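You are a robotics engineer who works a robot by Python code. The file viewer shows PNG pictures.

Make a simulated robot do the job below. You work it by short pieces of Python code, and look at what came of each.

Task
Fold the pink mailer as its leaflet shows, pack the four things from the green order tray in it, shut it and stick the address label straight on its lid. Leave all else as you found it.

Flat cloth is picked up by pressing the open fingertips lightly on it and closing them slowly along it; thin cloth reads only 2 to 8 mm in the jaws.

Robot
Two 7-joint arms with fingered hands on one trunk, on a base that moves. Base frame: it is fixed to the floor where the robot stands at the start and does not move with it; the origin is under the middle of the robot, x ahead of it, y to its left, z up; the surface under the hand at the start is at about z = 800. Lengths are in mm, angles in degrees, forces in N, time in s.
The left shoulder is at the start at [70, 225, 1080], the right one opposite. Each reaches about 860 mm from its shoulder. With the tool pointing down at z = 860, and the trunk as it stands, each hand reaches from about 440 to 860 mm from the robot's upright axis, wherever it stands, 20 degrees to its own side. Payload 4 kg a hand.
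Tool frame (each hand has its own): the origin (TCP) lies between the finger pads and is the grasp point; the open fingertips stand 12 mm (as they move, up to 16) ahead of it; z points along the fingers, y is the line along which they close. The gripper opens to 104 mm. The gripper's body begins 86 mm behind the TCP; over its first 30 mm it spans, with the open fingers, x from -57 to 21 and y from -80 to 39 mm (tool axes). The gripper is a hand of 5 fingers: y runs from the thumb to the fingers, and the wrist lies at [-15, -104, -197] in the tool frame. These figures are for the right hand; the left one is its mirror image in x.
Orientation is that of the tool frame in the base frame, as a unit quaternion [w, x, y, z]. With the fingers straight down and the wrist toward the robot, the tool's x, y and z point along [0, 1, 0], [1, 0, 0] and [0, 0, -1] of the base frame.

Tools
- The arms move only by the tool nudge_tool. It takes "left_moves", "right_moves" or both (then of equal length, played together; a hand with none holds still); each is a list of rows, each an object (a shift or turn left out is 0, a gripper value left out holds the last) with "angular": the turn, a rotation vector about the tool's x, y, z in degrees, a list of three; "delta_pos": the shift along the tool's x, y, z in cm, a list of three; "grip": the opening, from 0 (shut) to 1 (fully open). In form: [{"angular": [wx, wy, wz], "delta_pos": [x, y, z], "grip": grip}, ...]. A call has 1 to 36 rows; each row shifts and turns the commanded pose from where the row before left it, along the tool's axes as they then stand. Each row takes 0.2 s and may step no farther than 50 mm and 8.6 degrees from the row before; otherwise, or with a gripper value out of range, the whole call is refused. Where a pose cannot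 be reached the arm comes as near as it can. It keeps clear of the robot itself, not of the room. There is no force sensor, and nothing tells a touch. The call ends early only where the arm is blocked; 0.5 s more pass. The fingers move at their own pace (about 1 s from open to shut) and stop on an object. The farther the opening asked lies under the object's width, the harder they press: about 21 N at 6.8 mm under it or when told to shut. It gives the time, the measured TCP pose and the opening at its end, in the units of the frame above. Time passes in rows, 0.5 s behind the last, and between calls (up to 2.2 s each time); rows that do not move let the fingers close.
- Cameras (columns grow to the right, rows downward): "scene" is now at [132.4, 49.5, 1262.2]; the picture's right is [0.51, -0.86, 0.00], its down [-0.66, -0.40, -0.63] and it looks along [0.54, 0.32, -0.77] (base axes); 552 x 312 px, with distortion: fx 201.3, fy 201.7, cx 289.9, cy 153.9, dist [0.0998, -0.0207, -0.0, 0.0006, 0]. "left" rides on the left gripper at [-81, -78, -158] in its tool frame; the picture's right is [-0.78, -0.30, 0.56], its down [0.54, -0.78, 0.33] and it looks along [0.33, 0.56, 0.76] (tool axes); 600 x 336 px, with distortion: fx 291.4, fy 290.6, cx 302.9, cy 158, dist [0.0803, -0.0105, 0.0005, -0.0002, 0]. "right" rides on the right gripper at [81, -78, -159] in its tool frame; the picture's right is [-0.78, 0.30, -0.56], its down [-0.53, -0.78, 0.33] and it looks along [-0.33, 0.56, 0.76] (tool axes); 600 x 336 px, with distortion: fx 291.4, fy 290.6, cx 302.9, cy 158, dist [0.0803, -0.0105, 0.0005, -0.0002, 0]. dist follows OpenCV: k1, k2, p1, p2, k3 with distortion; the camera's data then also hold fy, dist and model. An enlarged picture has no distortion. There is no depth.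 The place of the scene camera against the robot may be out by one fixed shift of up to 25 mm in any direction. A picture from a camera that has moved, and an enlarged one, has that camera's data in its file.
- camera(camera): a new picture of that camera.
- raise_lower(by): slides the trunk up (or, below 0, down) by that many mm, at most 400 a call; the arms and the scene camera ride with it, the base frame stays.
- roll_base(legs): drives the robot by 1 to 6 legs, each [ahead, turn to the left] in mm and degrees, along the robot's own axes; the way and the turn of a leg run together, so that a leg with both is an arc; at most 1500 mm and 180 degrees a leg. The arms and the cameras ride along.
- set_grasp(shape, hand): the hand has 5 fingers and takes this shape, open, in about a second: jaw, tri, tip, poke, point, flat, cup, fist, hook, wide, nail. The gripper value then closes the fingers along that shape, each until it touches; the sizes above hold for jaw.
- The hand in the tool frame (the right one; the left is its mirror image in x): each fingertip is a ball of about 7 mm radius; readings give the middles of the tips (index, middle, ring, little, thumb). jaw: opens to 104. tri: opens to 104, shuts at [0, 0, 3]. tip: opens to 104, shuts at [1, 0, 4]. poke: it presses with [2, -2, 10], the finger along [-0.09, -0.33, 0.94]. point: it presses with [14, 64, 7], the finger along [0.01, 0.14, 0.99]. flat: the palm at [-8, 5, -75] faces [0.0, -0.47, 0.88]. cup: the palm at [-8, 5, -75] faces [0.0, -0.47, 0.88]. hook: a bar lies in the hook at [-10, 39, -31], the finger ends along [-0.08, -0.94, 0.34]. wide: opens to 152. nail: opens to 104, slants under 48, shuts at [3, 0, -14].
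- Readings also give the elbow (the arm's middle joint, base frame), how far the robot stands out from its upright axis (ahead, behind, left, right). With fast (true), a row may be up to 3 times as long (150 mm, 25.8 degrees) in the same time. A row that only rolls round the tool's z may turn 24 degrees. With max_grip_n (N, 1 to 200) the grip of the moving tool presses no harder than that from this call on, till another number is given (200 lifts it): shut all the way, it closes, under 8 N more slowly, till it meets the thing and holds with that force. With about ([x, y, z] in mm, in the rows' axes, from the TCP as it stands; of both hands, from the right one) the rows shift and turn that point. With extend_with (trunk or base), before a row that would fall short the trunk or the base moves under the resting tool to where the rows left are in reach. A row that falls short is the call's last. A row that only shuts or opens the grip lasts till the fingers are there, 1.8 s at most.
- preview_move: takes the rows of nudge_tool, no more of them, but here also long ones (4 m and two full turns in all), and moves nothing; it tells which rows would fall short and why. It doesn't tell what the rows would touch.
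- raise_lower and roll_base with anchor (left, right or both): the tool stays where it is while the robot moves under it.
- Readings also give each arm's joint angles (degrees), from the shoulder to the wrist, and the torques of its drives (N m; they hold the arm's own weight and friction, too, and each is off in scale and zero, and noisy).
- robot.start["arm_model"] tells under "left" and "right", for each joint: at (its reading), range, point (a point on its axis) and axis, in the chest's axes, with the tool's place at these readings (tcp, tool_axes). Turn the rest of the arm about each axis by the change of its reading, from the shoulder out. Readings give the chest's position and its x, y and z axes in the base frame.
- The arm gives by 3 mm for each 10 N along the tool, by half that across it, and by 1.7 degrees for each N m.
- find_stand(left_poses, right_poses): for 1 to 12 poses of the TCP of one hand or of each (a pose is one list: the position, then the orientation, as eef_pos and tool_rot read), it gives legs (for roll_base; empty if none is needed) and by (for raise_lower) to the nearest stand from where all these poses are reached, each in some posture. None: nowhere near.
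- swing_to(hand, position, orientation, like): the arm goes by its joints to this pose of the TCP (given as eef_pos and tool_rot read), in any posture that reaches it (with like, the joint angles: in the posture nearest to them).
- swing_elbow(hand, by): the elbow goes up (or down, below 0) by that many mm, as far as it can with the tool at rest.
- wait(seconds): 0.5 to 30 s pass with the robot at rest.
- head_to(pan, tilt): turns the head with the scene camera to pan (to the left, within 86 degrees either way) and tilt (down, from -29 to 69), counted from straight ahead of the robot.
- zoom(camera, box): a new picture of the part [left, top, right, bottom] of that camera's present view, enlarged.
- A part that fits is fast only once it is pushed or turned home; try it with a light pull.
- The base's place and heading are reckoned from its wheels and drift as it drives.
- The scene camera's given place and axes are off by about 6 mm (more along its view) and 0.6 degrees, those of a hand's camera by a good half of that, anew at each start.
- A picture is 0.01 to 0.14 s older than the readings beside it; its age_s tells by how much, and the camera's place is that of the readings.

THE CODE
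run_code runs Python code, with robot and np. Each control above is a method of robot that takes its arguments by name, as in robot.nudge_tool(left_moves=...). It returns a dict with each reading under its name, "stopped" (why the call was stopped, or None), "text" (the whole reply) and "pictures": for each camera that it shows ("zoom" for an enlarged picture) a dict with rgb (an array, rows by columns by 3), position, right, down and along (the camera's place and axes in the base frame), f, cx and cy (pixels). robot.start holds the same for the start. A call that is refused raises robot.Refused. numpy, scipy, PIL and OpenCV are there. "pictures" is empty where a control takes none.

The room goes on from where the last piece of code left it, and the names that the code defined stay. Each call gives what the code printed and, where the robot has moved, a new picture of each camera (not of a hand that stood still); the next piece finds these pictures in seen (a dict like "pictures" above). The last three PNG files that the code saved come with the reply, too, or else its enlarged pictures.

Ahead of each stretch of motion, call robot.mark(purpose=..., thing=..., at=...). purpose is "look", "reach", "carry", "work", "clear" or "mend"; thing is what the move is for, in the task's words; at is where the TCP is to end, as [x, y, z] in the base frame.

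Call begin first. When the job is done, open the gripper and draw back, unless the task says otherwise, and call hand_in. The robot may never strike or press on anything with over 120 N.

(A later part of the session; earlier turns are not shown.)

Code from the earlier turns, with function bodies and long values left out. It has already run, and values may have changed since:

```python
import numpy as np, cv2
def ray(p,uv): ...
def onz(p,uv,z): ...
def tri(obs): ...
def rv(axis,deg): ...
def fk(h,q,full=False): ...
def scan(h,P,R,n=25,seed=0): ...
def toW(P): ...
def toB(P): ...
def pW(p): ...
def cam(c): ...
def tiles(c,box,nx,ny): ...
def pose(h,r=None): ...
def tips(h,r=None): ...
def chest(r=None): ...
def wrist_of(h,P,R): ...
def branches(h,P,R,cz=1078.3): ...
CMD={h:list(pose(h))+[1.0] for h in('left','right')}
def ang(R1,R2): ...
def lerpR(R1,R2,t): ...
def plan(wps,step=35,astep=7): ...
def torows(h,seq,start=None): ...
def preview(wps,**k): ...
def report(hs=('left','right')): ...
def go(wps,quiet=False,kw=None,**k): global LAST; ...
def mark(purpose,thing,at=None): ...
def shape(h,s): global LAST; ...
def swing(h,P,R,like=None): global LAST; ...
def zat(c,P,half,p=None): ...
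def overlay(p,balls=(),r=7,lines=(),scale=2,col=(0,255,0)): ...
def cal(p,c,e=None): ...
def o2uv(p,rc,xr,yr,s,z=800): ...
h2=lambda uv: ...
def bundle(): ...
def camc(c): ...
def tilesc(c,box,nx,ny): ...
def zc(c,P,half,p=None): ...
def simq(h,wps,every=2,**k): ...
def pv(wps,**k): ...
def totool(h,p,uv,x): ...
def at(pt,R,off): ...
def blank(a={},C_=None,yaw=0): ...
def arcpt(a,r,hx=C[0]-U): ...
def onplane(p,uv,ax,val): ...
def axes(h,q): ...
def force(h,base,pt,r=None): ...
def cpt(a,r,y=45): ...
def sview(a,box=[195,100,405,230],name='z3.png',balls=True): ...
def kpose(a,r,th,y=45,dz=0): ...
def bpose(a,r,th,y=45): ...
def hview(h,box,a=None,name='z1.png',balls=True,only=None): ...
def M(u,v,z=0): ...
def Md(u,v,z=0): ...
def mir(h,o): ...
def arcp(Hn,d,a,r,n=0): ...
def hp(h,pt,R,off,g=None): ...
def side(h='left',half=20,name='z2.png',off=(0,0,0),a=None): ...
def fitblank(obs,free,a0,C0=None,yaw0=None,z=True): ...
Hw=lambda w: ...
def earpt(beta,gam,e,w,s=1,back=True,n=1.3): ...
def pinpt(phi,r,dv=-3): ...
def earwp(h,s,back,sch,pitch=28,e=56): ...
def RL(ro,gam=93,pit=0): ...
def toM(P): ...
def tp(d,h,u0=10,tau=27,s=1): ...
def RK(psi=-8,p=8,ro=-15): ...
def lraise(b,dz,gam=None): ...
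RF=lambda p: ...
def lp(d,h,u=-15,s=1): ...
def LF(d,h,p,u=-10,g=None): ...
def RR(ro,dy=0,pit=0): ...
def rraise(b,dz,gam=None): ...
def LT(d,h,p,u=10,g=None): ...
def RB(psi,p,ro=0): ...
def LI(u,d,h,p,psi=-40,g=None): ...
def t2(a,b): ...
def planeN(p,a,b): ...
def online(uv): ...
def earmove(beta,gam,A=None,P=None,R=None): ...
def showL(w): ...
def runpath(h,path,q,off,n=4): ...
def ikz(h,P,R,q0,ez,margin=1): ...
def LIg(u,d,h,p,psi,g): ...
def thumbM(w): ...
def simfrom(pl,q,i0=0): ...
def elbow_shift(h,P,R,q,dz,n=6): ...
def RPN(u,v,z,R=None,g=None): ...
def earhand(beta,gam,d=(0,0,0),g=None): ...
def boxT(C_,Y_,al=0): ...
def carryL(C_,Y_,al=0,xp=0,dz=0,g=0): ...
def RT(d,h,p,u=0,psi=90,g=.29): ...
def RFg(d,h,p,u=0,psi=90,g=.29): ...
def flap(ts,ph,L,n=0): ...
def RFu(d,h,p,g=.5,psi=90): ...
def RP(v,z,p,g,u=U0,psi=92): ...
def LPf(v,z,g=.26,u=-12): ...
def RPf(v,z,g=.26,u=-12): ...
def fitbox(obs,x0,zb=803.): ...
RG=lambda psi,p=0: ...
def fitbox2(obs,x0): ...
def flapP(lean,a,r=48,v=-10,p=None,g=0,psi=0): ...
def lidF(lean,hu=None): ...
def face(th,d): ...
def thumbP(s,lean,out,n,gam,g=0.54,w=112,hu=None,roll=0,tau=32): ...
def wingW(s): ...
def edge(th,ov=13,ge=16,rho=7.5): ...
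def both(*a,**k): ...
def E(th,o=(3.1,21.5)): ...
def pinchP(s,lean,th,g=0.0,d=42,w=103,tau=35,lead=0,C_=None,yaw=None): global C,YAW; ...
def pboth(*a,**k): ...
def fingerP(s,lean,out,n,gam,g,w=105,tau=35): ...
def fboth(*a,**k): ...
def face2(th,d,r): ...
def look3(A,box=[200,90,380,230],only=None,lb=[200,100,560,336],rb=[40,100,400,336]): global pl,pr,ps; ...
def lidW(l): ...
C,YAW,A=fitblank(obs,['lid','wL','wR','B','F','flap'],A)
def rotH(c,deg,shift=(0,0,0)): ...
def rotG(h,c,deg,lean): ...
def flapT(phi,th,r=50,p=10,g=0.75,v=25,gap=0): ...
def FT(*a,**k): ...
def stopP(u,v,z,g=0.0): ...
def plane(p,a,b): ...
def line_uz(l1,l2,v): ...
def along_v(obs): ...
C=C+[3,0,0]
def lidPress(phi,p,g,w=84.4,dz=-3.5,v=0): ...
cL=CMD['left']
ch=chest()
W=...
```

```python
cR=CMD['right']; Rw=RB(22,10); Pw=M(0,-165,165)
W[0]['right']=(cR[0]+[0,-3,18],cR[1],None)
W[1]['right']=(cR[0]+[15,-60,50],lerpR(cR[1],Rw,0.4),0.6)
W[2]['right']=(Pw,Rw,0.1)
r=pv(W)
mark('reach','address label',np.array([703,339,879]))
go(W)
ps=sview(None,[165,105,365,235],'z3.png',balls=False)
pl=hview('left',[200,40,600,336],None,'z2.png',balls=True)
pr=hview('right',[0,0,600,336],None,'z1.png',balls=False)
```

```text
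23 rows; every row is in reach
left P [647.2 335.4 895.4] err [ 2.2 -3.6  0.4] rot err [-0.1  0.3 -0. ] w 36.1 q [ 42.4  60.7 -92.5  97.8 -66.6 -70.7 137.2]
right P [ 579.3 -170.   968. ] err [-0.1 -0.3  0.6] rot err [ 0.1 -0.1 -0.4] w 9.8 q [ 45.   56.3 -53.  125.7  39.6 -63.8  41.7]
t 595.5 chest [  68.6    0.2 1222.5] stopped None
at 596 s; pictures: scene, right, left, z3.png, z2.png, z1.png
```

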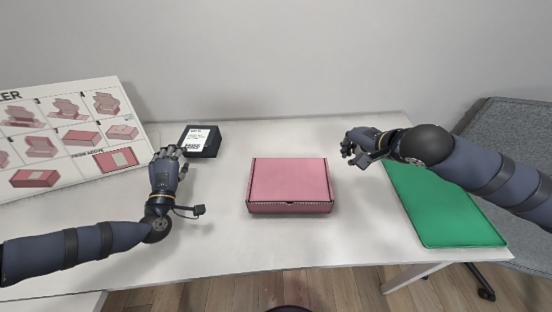

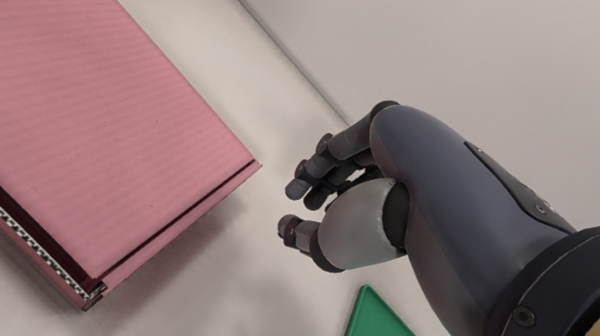

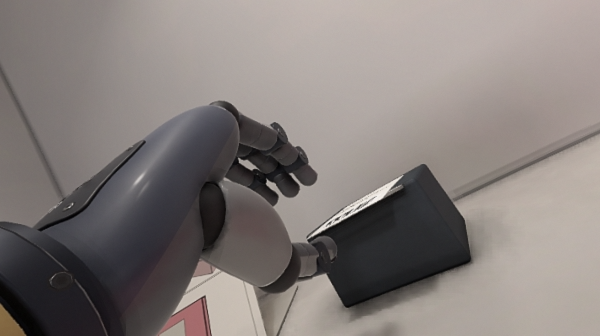

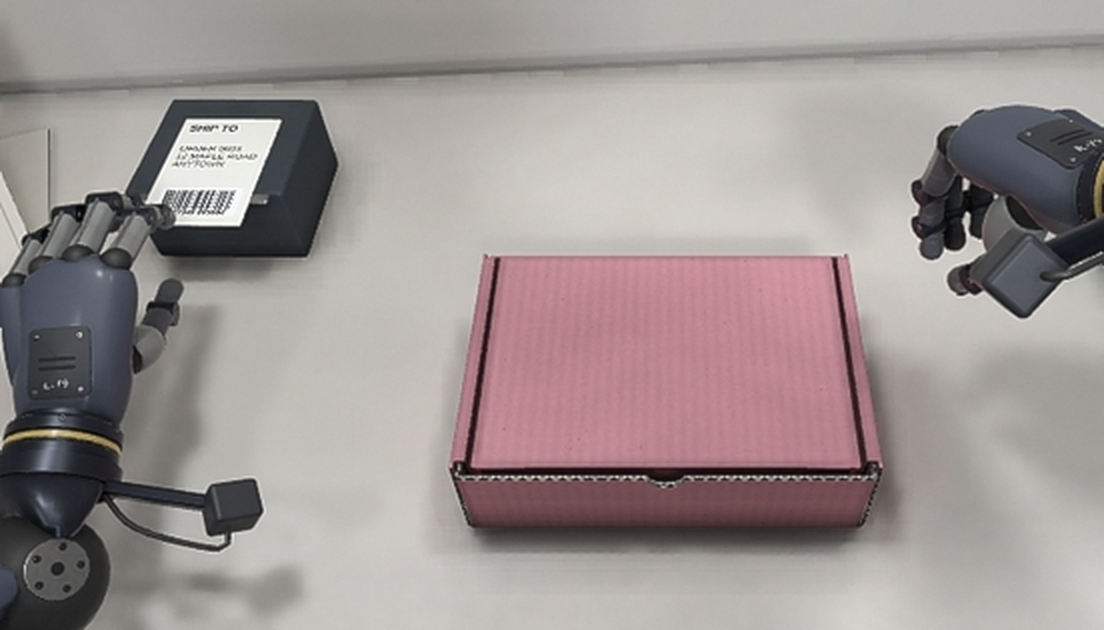

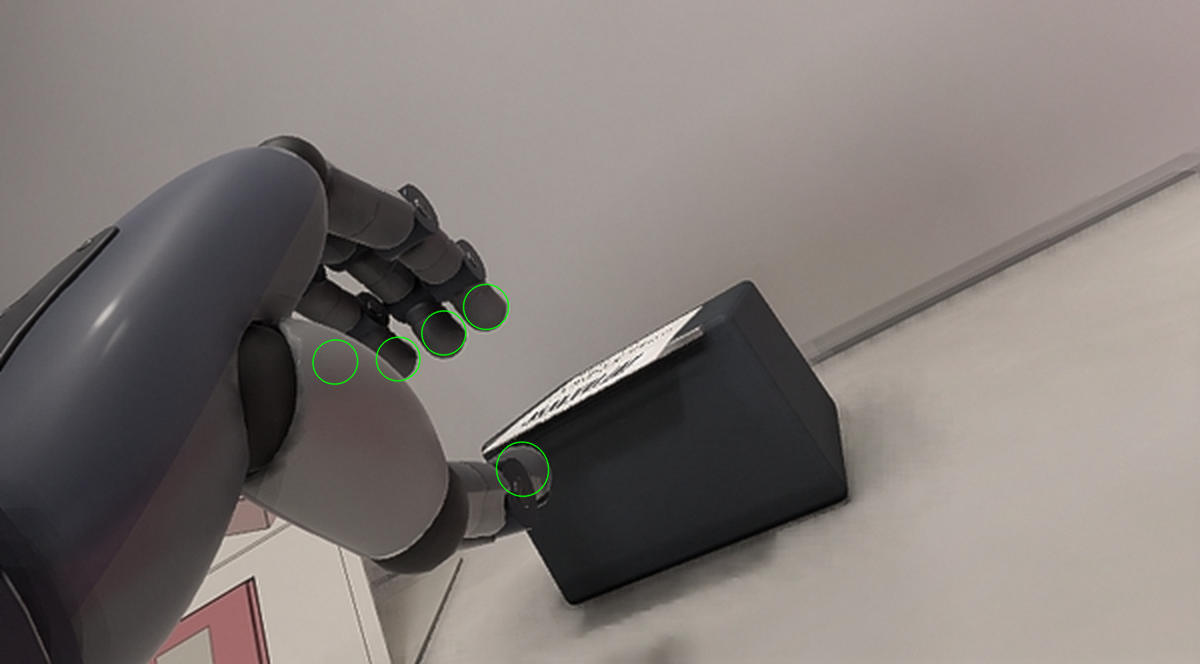

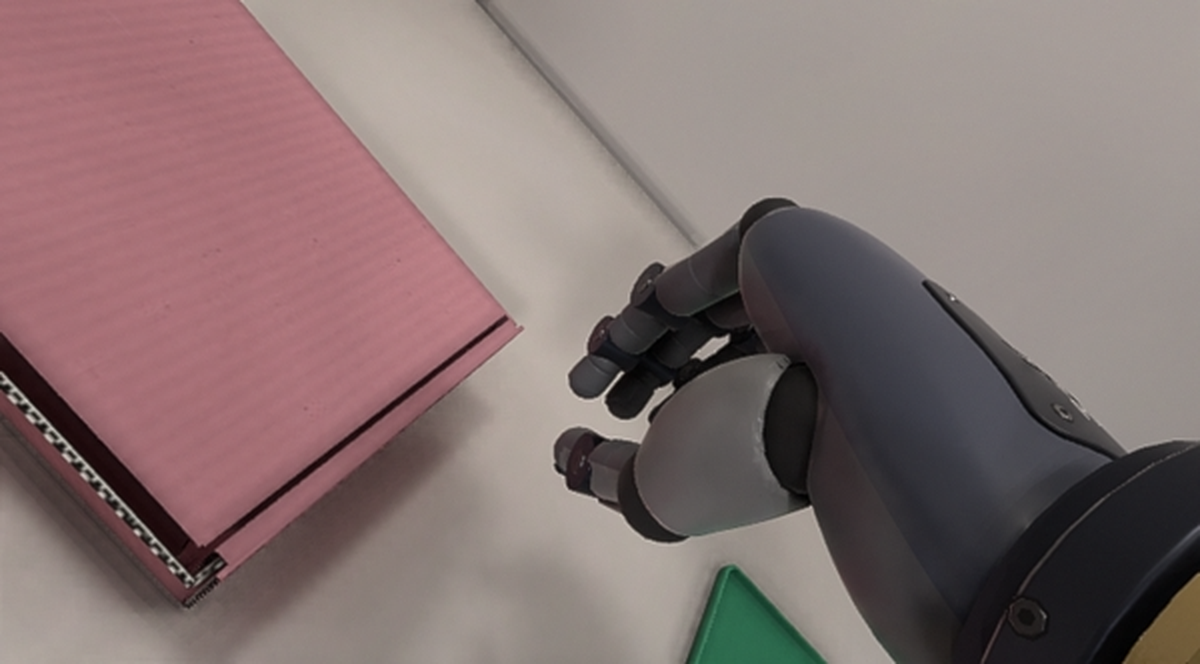

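```python
pf=sview(None,[50,115,160,185],'z1.png',balls=False)
ps=sview(None,[170,118,230,162],'z3.png',balls=False)
pl=hview('left',[290,150,440,260],None,'z2.png',balls=False)
```

```text
at 596 s; pictures: z1.png, z3.png, z2.png
```

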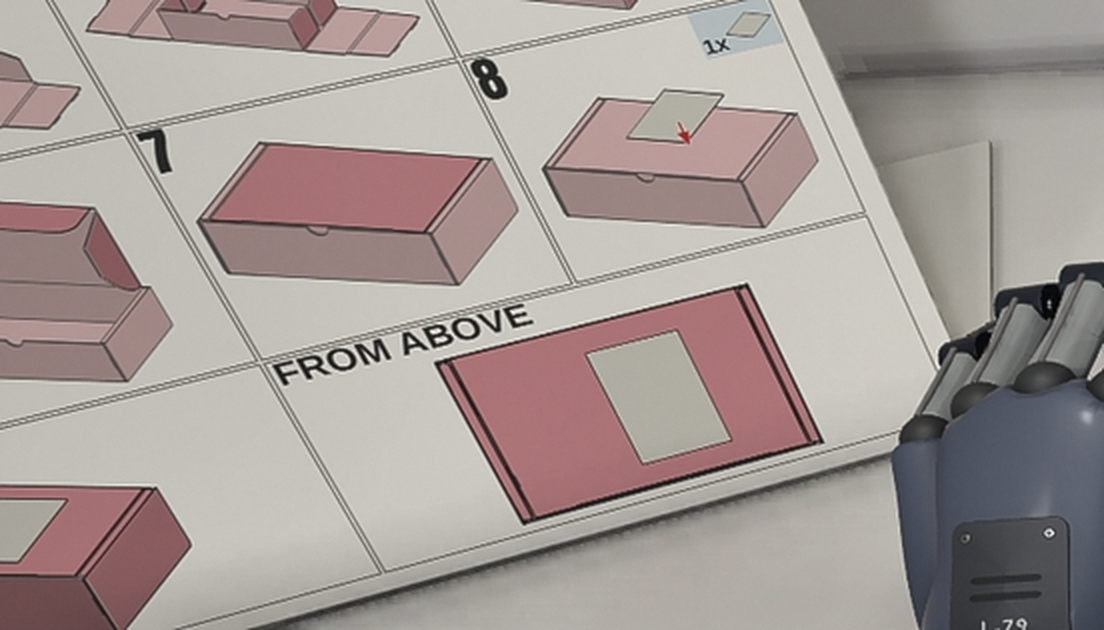

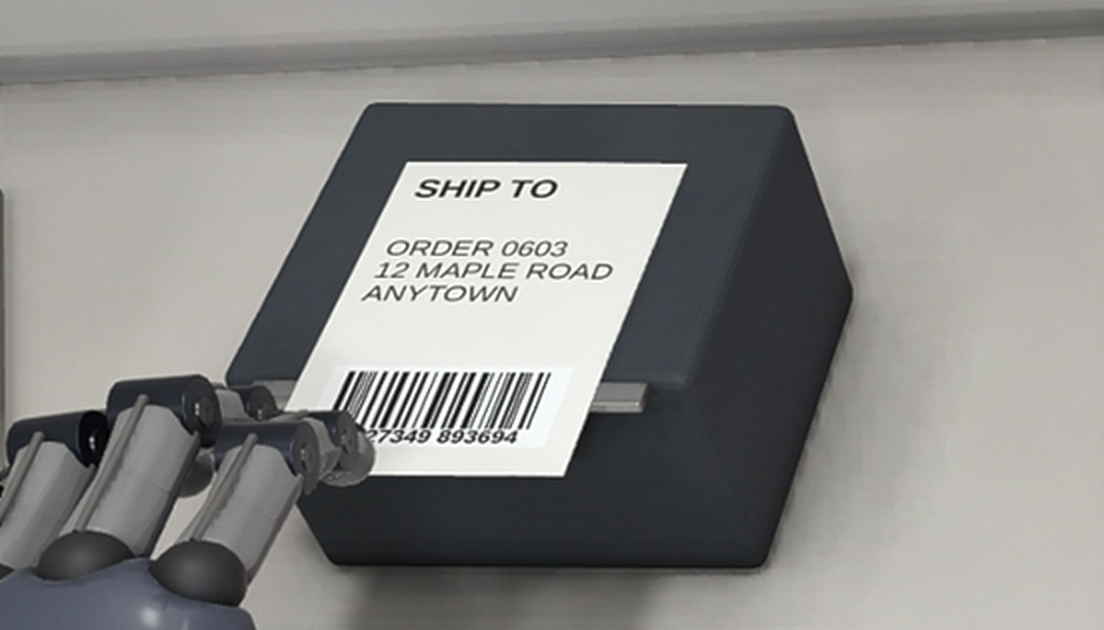

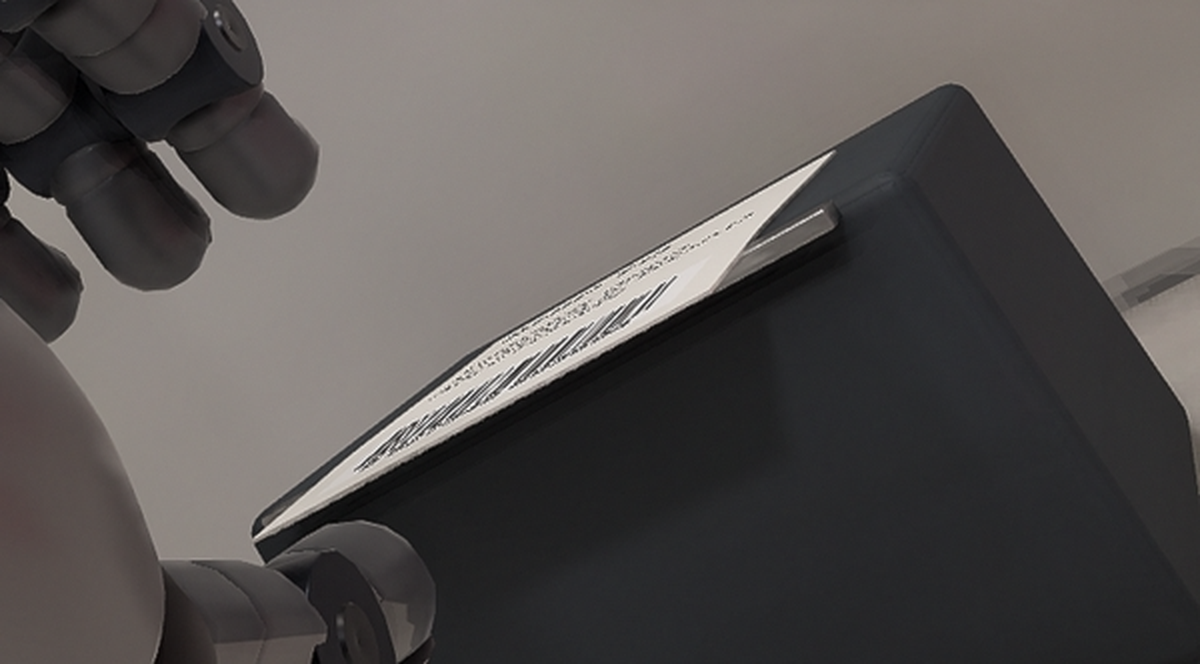

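```python
import cv2
for nm,a,b in (('near R',(711,289),(566,475)),('far R',(834,152),(688,164)),('far L',(474,360),(406,163)),('bar R',(836,228),(641,411))):
    X,e=tri([(pl,h2(a)),(ps,h2(b))]); print(nm,X,np.round(e,1))
for uv in ((566,475),(688,164),(406,163),(380,475),(287,408)): print(onz(ps,h2(uv),877.5))
print(onz(pl,h2((255,539)),877.5),onz(pl,h2((711,289)),877.5),pl['position'])
src=np.float32([[436,363],[749,285],[824,442],[523,524]]); dst=np.float32([[82,127],[82,-127],[-82,-127],[-82,127]])
H=cv2.getPerspectiveTransform(src,dst)
q=cv2.perspectiveTransform(np.float32([[[585,353],[679,330],[733,441],[642,465]]]),H)[0]; print(q,q.mean(0))
pz=sview(None,[85,143,145,180],'z1.png',balls=False)
```

```text
near R [693.4 302.9 874.5] [0.3 0.3]
far R [807.1 301.9 875.2] [0.3 0.3]
far L [808.5 381.7 874.2] [1.9 1.9]
bar R [717.8 291.4 871.6] [0.7 0.7]
[690.7 301.5 877.5]
[804.6 300.9 877.5]
[805.  377.3 877.5]
[690.7 347.  877.5]
[713.4 377.6 877.5]
[660.5 356.8 877.5] [658.  292.7 877.5] [475.4 241.5 893.4]
[[ 57.8  18.6]
 [ 57.1 -58.4]
 [-57.8 -57.7]
 [-57.4  18.9]] [ -0.1 -19.6]
at 596 s; pictures: z1.png
```

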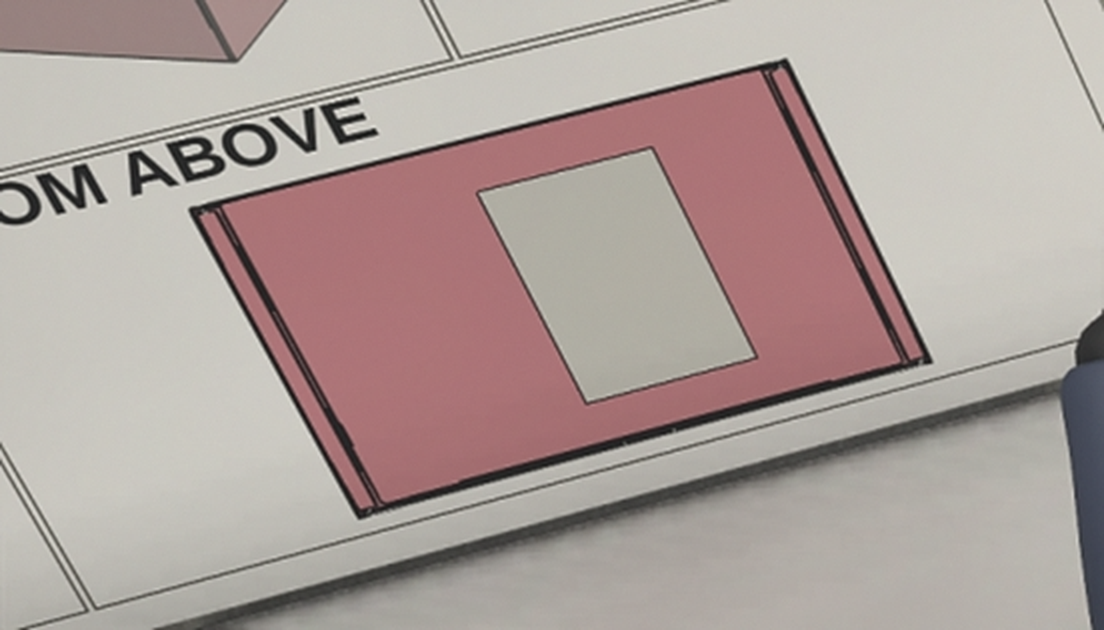

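```python
mark('reach','address label',np.array([704,341,876]))
shape('left','tri'); CMD['left'][2]=1
Rl=RG(-0.4,66); OL=np.array([-2.2,3.4,-0.4])
Pl=np.array([707,341,874.7])-3*Rl[:,2]+OL
W=[dict(left=(Pl+[-38,0,8],Rl,0.55),n=2),dict(left=(Pl+[-14,0,1],Rl,0.25),n=2),dict(left=(Pl,Rl,0.2),n=2)]
r=pv(W)
go(W)
ps=sview(None,[170,118,230,162],'z3.png',balls=True)
pl=hview('left',[250,130,430,270],None,'z2.png',balls=True)
print(tips('left'))
```

```text
left tri [[-8.1, 56.9, 3.1], [9.1, 57.9, 5.2], [24.9, -6.9, -52.2], [35.7, -8.9, -56.7], [0.1, -59.1, 1.4]] 103.2
6 rows; every row is in reach
left P [705.  343.4 875.4] err [ 2.9 -1.  -0.1] rot err [-0.2 -0.1 -0.1] w 24.2 q [ 44.8  53.6 -91.8  80.1 -74.9 -63.4 150.6]
t 598.1 chest [  68.5   -0.1 1222.4] stopped None
[[715.3 334.9 890.2]
 [714.8 351.9 889.2]
 [650.8 369.2 891.8]
 [645.5 381.4 892.3]
 [700.3 343.1 859.6]]
at 598 s; pictures: scene, left, z3.png, z2.png
```

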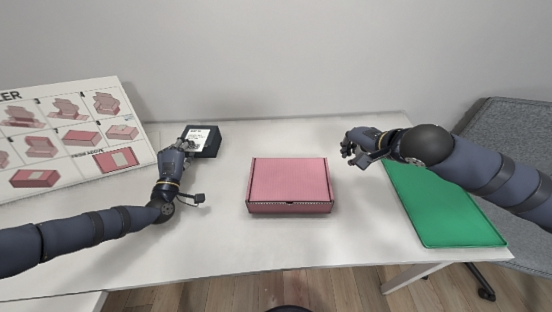

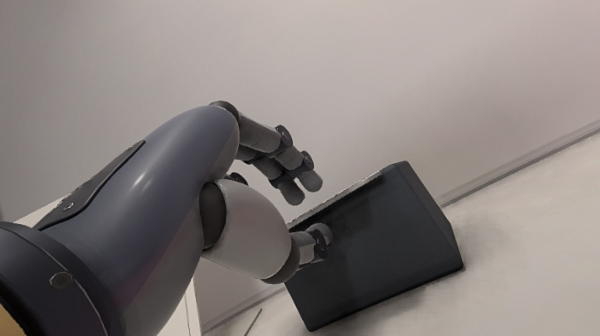

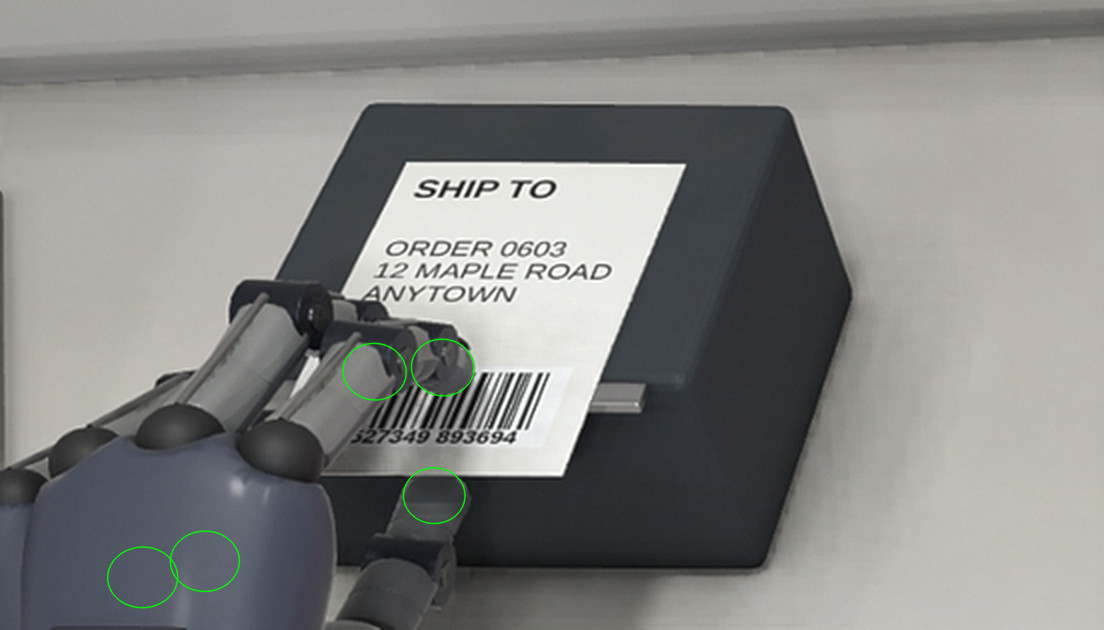

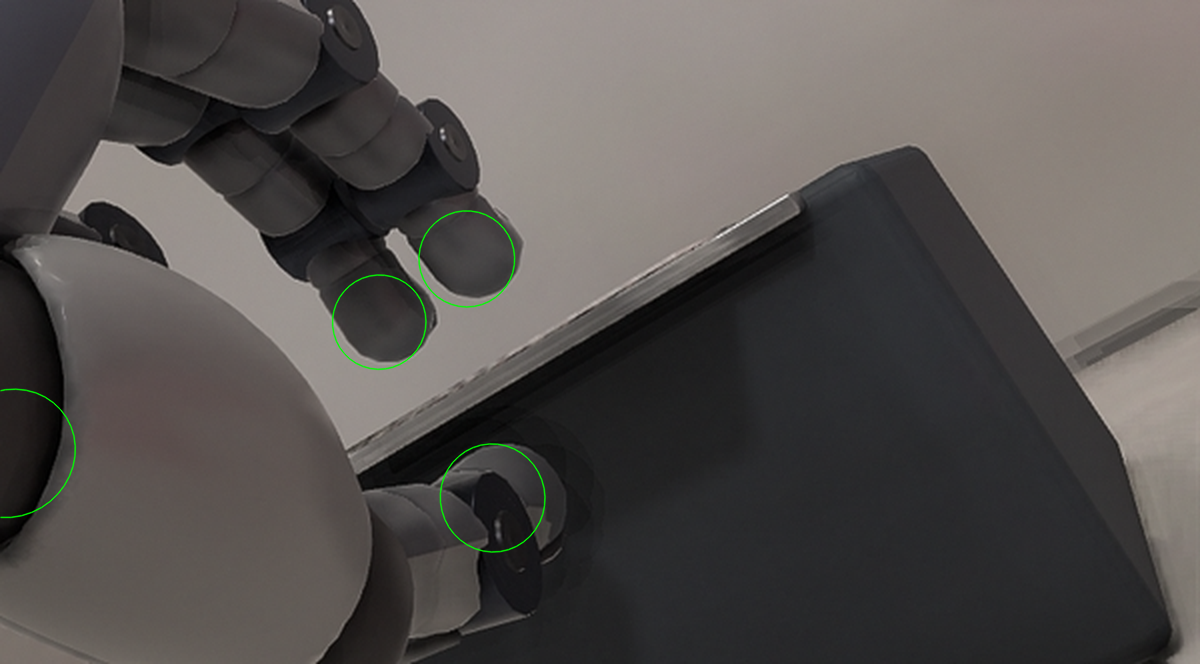

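```python
go([dict(left=(Pl+[0.5,-1,0.5],Rl,0.0),n=3),dict(left=(None,None,None),n=2)],kw=dict(max_grip_n=15))
mark('carry','address label',M(-48,-19.6,105))
go([dict(left=(Pl+[0.5,-1,14],Rl,0.0),step=5)])
ps=sview(None,[170,112,230,162],'z3.png',balls=True)
pl=hview('left',[250,130,430,270],None,'z2.png',balls=True)
print(tips('left'))
```

```text
left P [704.7 341.7 877.2] err [ 2.1 -1.7  1.2] rot err [-0.2 -0.2 -0.1] w 6.0 q [ 44.8  53.6 -91.8  80.2 -74.9 -63.5 150.5]
t 600.6 chest [  68.4   -0.2 1221.1] stopped None
left P [706.1 340.3 889.2] err [ 3.6 -3.2 -0.3] rot err [-0.1  0.2  0.1] w 5.5 q [ 46.9  54.9 -93.2  82.6 -73.1 -63.2 149.1]
t 601.6 chest [  68.7    0.9 1222.1] stopped None
[[711.7 331.7 894.2]
 [711.8 349.2 894.3]
 [645.1 365.7 911.4]
 [640.  376.9 911.3]
 [705.6 340.3 885.1]]
at 602 s; pictures: scene, left, z3.png, z2.png
```

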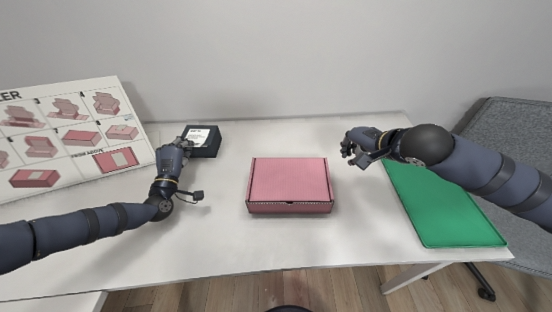

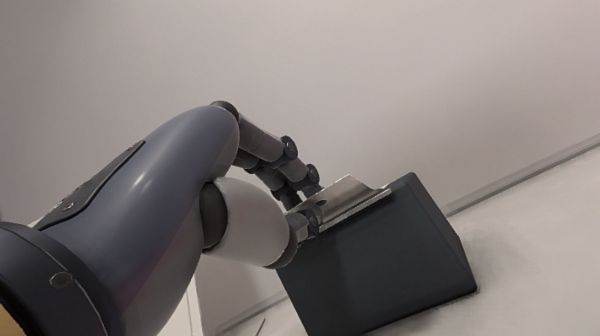

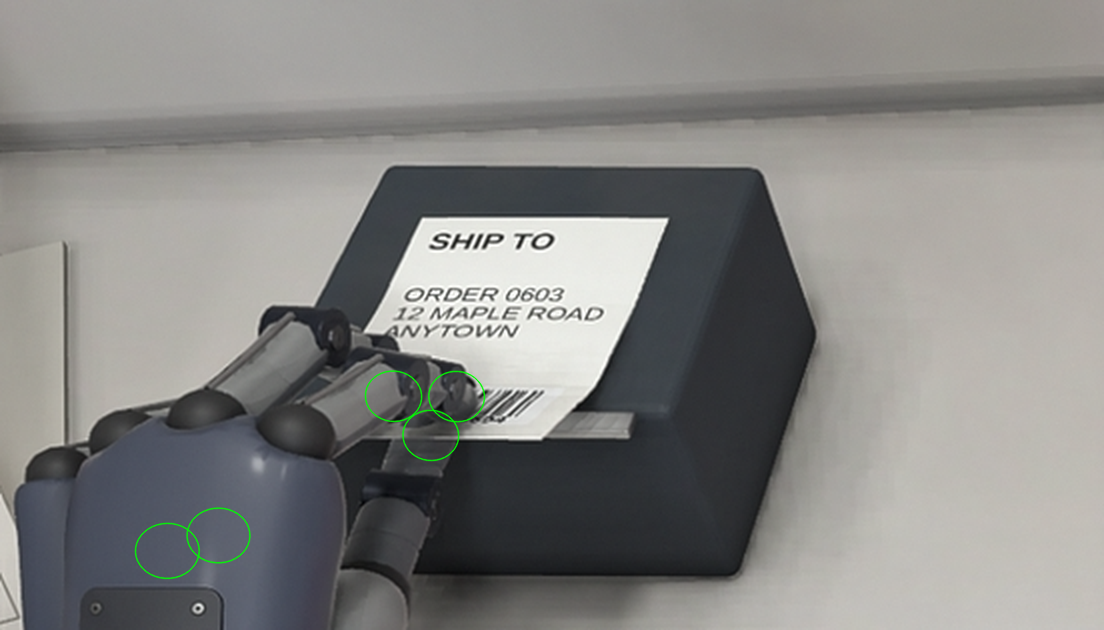

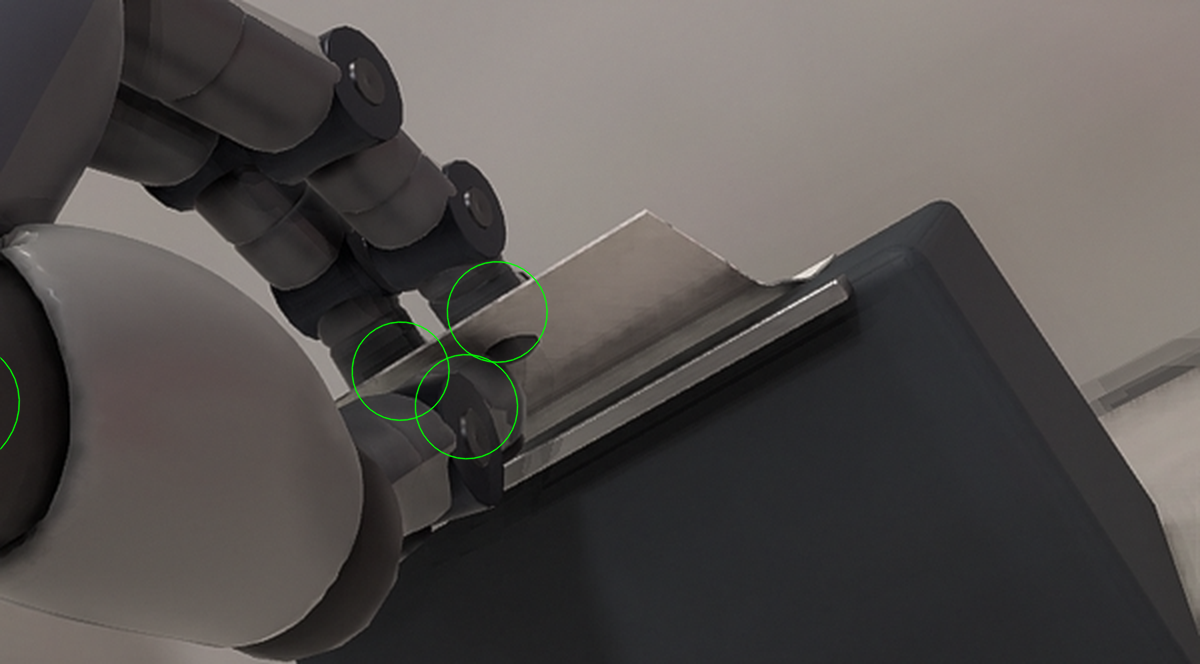

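```python
for uv in ((669,218),(422,218),(390,167),(762,170)): print(onz(ps,h2(uv),874.7))
print('near R',tri([(pl,h2((645,211))),(ps,h2((542,439)))]),'bend',tri([(pl,h2((760,282))),(ps,h2((596,386)))]))
go([dict(left=(Pl+[2,-1,38],Rl,0.0),step=7)])
ps=sview(None,[170,112,230,162],'z3.png',balls=True)
pl=hview('left',[250,130,450,290],None,'z2.png',balls=True)
```

```text
[807.9 303.1 874.7]
[808.  379.3 874.7]
[832.  397.1 874.7]
[830.5 279.7 874.7]
near R (array([695.4, 302.7, 894.1]), [0.5158918847022468, 0.5158918847021533]) bend (array([730.1, 302.1, 879.5]), [0.48604942958352043, 0.48604942958336717])
left P [705.2 341.4 913.8] err [ 1.1 -2.   0.3] rot err [-0.2 -0.1 -0.1] w 5.4 q [ 48.2  57.7 -91.8  87.3 -71.4 -61.4 146.3]
t 603.0 chest [  68.4    0.8 1222.2] stopped None
at 603 s; pictures: scene, left, z3.png, z2.png
```

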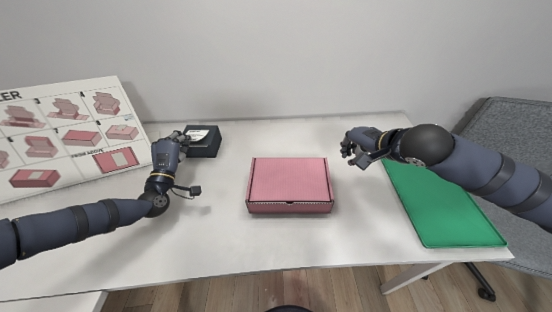

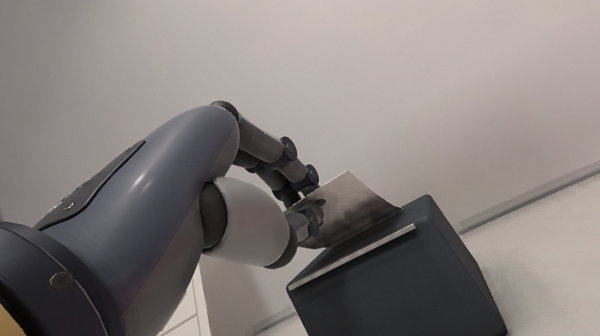

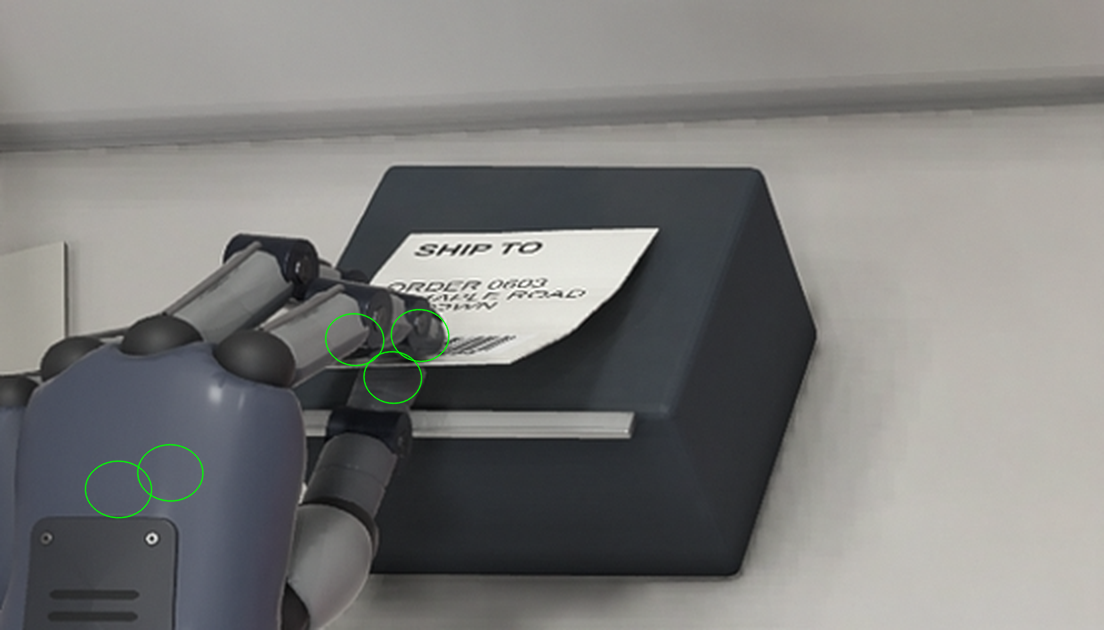

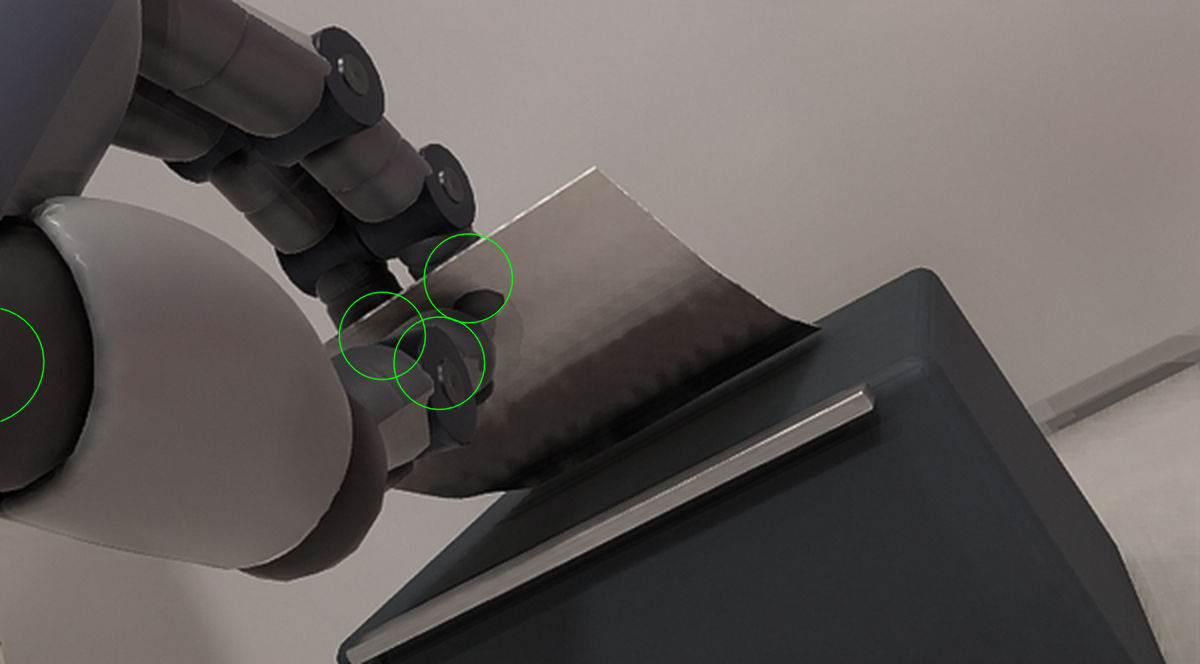

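```python
W=[dict(left=(np.array([698,338,950]),Rl,0.0),step=14),dict(left=(np.array([670,300,985]),Rl,0.0),step=22),dict(left=(np.array([625,225,992]),RG(0,69),0.0),step=30)]
W2=[dict(left=(np.array([560,60,985]),RG(0,74),0.0),step=35),dict(left=(np.array([533,-24,960]),RG(0,76),0.0),step=25),dict(left=(np.array([533,-24,910]),RG(0,76),0.0),step=25)]
simq('left',W+W2,3); r=pv(W+W2)
go(W)
ps=sview(None,[170,105,290,195],'z3.png',balls=True)
pl=hview('left',[250,130,500,336],None,'z2.png',balls=True)
```

```text
0 [702.  341.6 925.7] [ 48.7  59.3 -91.6  90.  -70.5 -61.1 144.7] e0 elb [ 277.3  499.2 1099.5]
3 [688.7 325.3 961.7] [ 50.3  63.  -90.5  99.6 -66.1 -61.1 137.5] e0 elb [ 267.2  510.5 1115.3]
6 [655.  275.  987.3] [ 49.6  62.8 -90.5 111.3 -62.2 -67.5 126.1] e0 elb [ 266.5  509.9 1113. ]
9 [614.2 197.5 990.8] [ 45.7  54.1 -91.8 117.8 -64.7 -79.  114.2] e0 elb [ 287.9  481.3 1075.7]
12 [581.7 115.  987.3] [ 42.2  40.9 -93.5 117.4 -69.4 -87.7 103.6] e0 elb [ 313.7  426.4 1027. ]
15 [553.2  39.  978.8] [ 38.9  27.4 -95.5 112.  -74.7 -93.2  96.6] e0 elb [326.7 359.5 986.1]
18 [533. -24. 960.] [ 36.   15.9 -97.3 102.5 -78.6 -96.2  94.8] e0 elb [325.8 296.9 959.6]
20 [533. -24. 910.] [ 33.2  14.2 -99.   93.  -80.4 -96.8 102.6] e0 elb [313.6 287.5 949. ]
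21 rows; every row is in reach
left P [627.  223.7 991.9] err [ 2.  -1.3 -0.1] rot err [-0.  -0.1 -0. ] w 4.0 q [ 48.1  57.8 -92.2 116.8 -63.1 -75.9 118.1]
t 605.3 chest [  68.1   -0.6 1218.8] stopped None
at 605 s; pictures: scene, left, z3.png, z2.png
```

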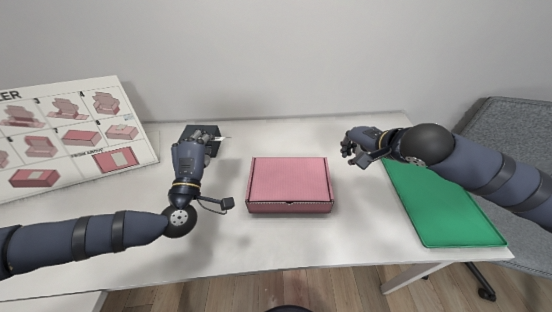

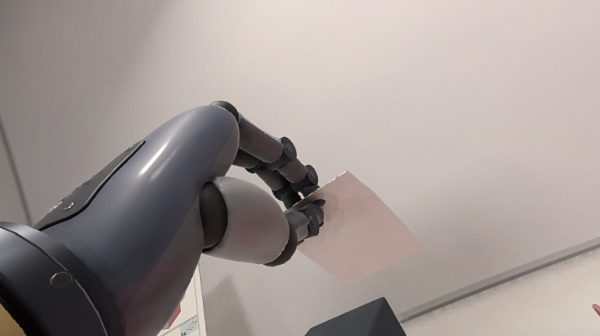

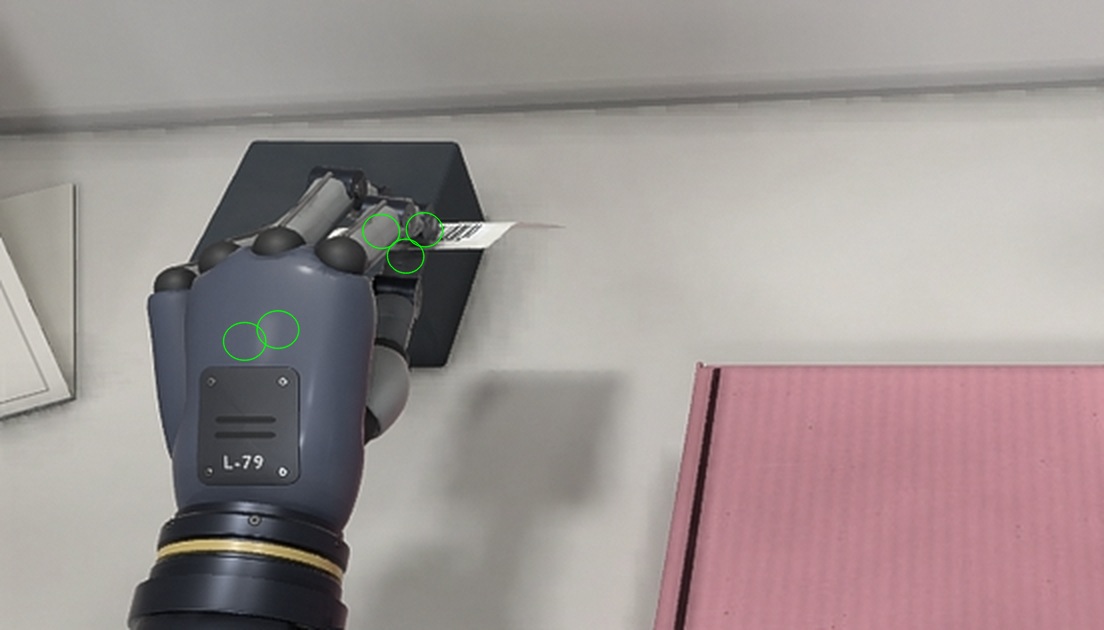

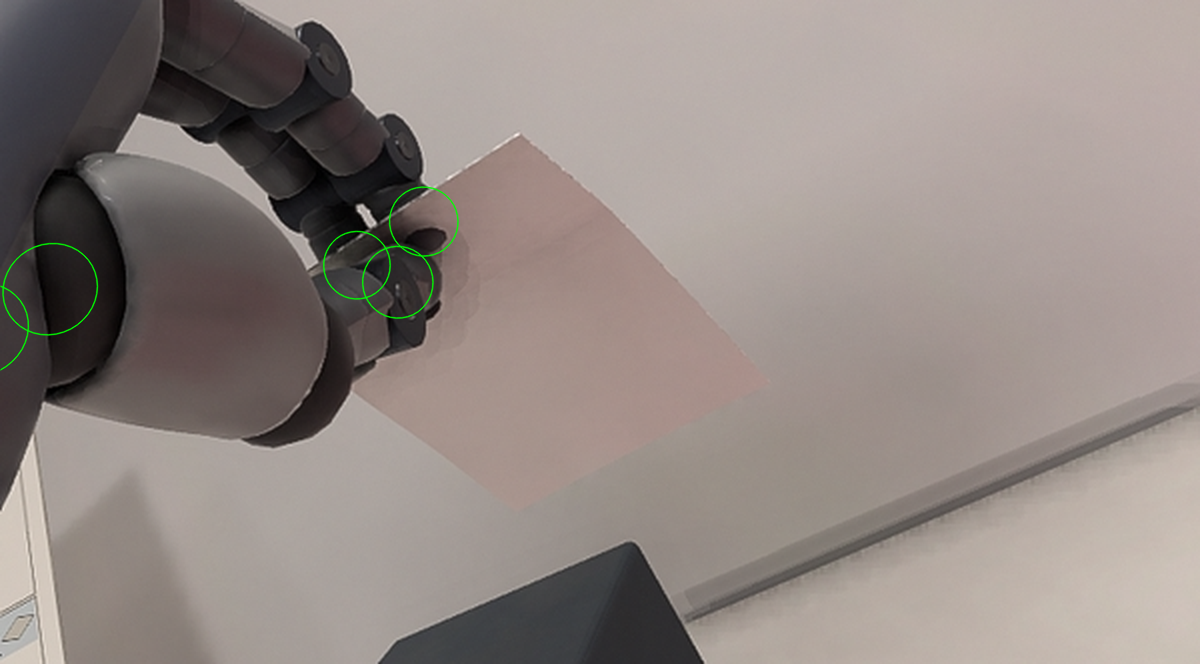

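```python
P,R=pose('left')
for nm,a,b in (('nearR',(519,134),(484,249)),('bend',(603,203),(517,223)),('farR',(770,384),(565,226))):
    X,e=tri([(pl,h2(a)),(ps,h2(b))]); print(nm,X,X-P,R.T@(X-P),np.round(e,1))
    if nm=='farR': XF=X
# far-left corner: 76.5 from the far-right one
d_=ray(pl,h2((523,510))); t=np.linspace(200,400,2001); Q=pl['position']+t[:,None]*d_; dd=np.linalg.norm(Q-XF,axis=1)
for i in np.where(np.diff(np.sign(dd-76.5)))[0]: print('farL',Q[i],Q[i]-XF)
print(dd.min())
ps2=sview(None,[235,148,345,220],'z3.png',balls=False)
pr=hview('right',[0,130,300,336],None,'z1.png',balls=False)
```

```text
nearR [ 618.   185.9 1000. ] [ -8.9 -37.8   8.1] [-37.8   4.4 -11.2] [0.7 0.7]
bend [651.  184.8 983. ] [ 24.1 -38.9  -8.9] [-38.9   0.2  25.7] [0.6 0.6]
farR [707.2 185.2 927.5] [ 80.2 -38.5 -64.4] [-38.4 -31.7  97.9] [0.3 0.3]
farL [648.4 233.3 936.5] [-58.8  48.1   9.1]
farL [711.2 261.5 924.4] [ 4.1 76.3 -3. ]
68.03142411294242
at 605 s; pictures: z3.png, z1.png
```

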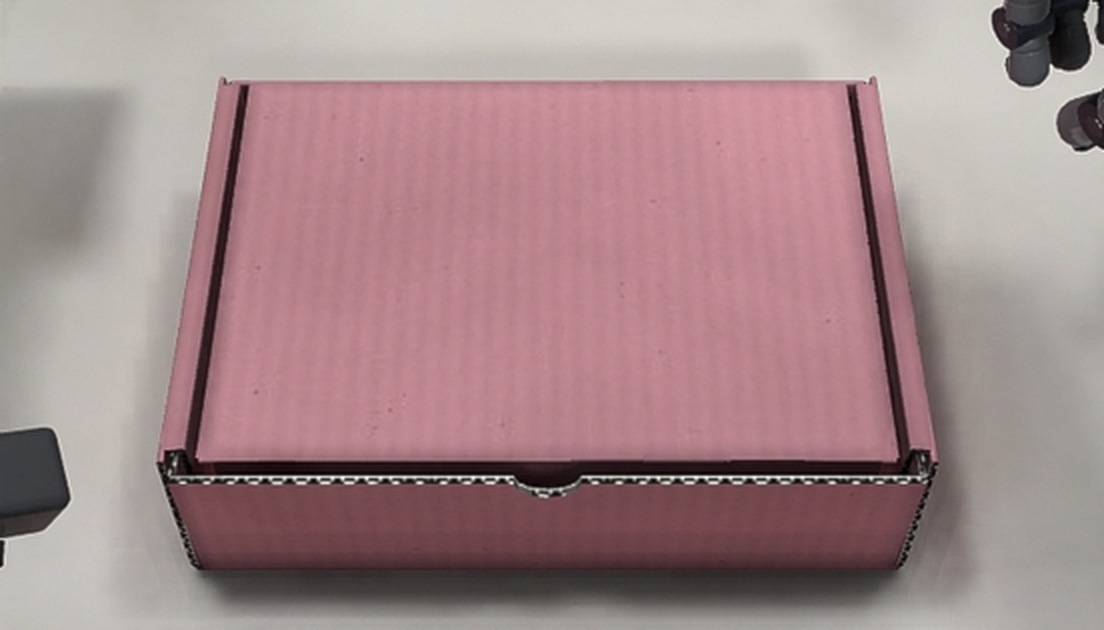

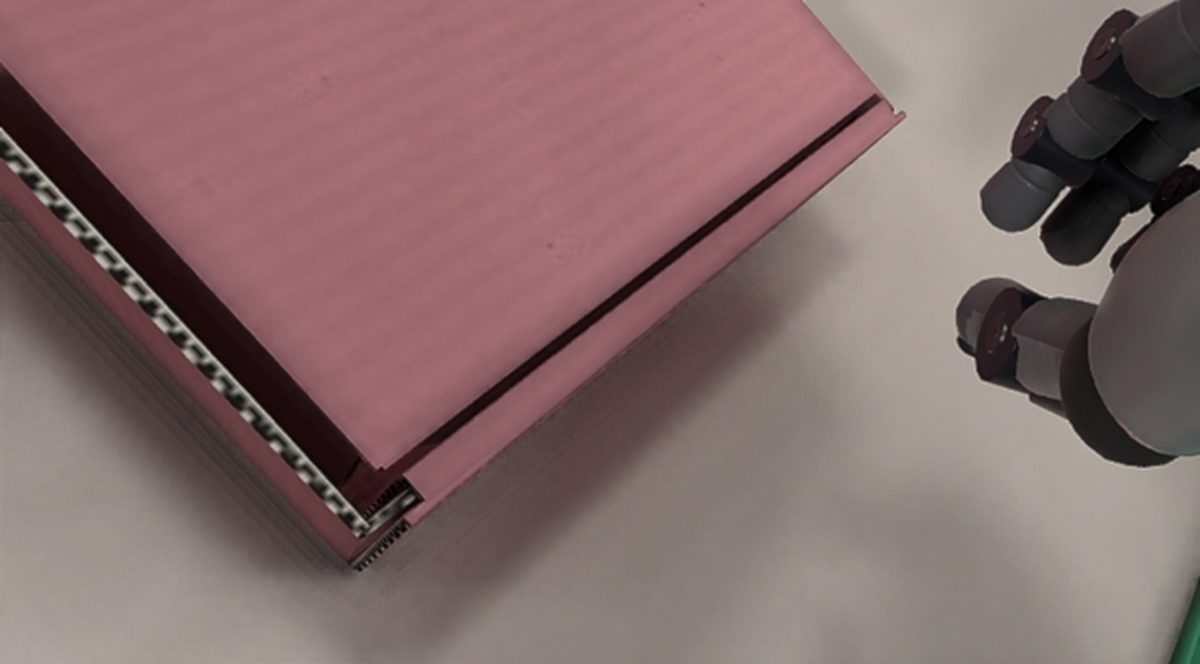

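```python
Xa,e=tri([(pr,h2((381,469))),(ps2,h2((897,460)))]); print('front R',Xa,e)
Xb,e=tri([(pr,h2((874,94))),(ps2,h2((848,85)))]); print('back R',Xb,e)
Xc,e=tri([(pr,h2((903,113))),(ps2,h2((875,77)))]); print('back R wall',Xc,e)
for z in (877,879,881):
    q=[onz(ps2,h2(uv),z) for uv in ((198,461),(897,460),(848,83),(249,83))]
    print(z,np.array(q)[:,:2].ravel(),np.mean(q,0),'yaw',np.degrees(np.arctan2(q[1][0]-q[0][0],q[0][1]-q[1][1])),np.degrees(np.arctan2(q[2][0]-q[3][0],q[3][1]-q[2][1])))
print(C,YAW)
```

```text
front R [ 499.5 -119.4  874.7] [0.876137402172193, 0.8761374021722661]
back R [ 652.7 -119.8  886. ] [0.49079886801244693, 0.4907988680124667]
back R wall [ 654.9 -130.1  888.2] [0.4642218235857047, 0.4642218235858628]
877 [ 497.6  110.1  497.6 -119.5  660.8 -121.8  661.1  111.5] [579.3  -4.9 877. ] yaw 0.017305248330755554 -0.061418604806017144
879 [ 496.5  109.6  496.5 -119.1  659.1 -121.3  659.4  111.1] [577.9  -4.9 879. ] yaw 0.01730524833075561 -0.06141860480601789
881 [ 495.4  109.2  495.4 -118.7  657.4 -120.9  657.6  110.6] [576.5  -4.9 881. ] yaw 0.01730524833075567 -0.06141860480604678
[578.2  -4.8 802.4] 0.41093507608071383
at 605 s; pictures: none, as the robot has not moved
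```

```python
Rp=RG(0.3,68)
W=[dict(left=(np.array([575,80,985]),Rp,0.0),step=35),dict(left=(np.array([553,-5,975]),Rp,0.0),step=26),dict(left=(np.array([551,-23,964]),Rp,0.0),step=11)]
simq('left',W+[dict(left=(np.array([532,-23,905]),Rp,0.0))],3); r=pv(W)
go(W)
ps=sview(None,[235,140,345,220],'z3.png',balls=False)
pl=hview('left',[280,150,480,336],None,'z2.png',balls=False)
pr=hview('right',[0,0,300,336],None,'z1.png',balls=False)
```

```text
0 [615.  196.  990.6] [ 47.2  54.5 -92.5 118.8 -62.6 -78.9 113.4] e0 elb [ 290.   481.2 1077.1]
3 [585.  109.  986.4] [ 44.3  40.5 -93.5 119.9 -63.1 -87.7 100.7] e0 elb [ 321.4  423.5 1029.5]
6 [564.   37.5 980. ] [ 42.   27.7 -94.4 115.8 -64.9 -93.   93.3] e0 elb [338.6 359.7 993.9]
9 [552.  -14.  969.5] [ 40.2  18.3 -95.3 109.6 -66.4 -95.4  90.8] e0 elb [342.9 309.  973.9]
12 [532. -23. 905.] [ 35.1  15.4 -99.3  99.5 -71.3 -96.9  98.6] e0 elb [321.4 293.1 952.7]
11 rows; every row is in reach
left P [551.2 -26.  964.6] err [ 0.2 -3.   0.6] rot err [-0.  -0.  -0.1] w 4.0 q [ 39.3  16.2 -95.  107.2 -67.1 -94.9  91.1]
t 607.9 chest [  68.1   -0.8 1219.1] stopped None
at 608 s; pictures: scene, left, z3.png, z2.png, z1.png
```

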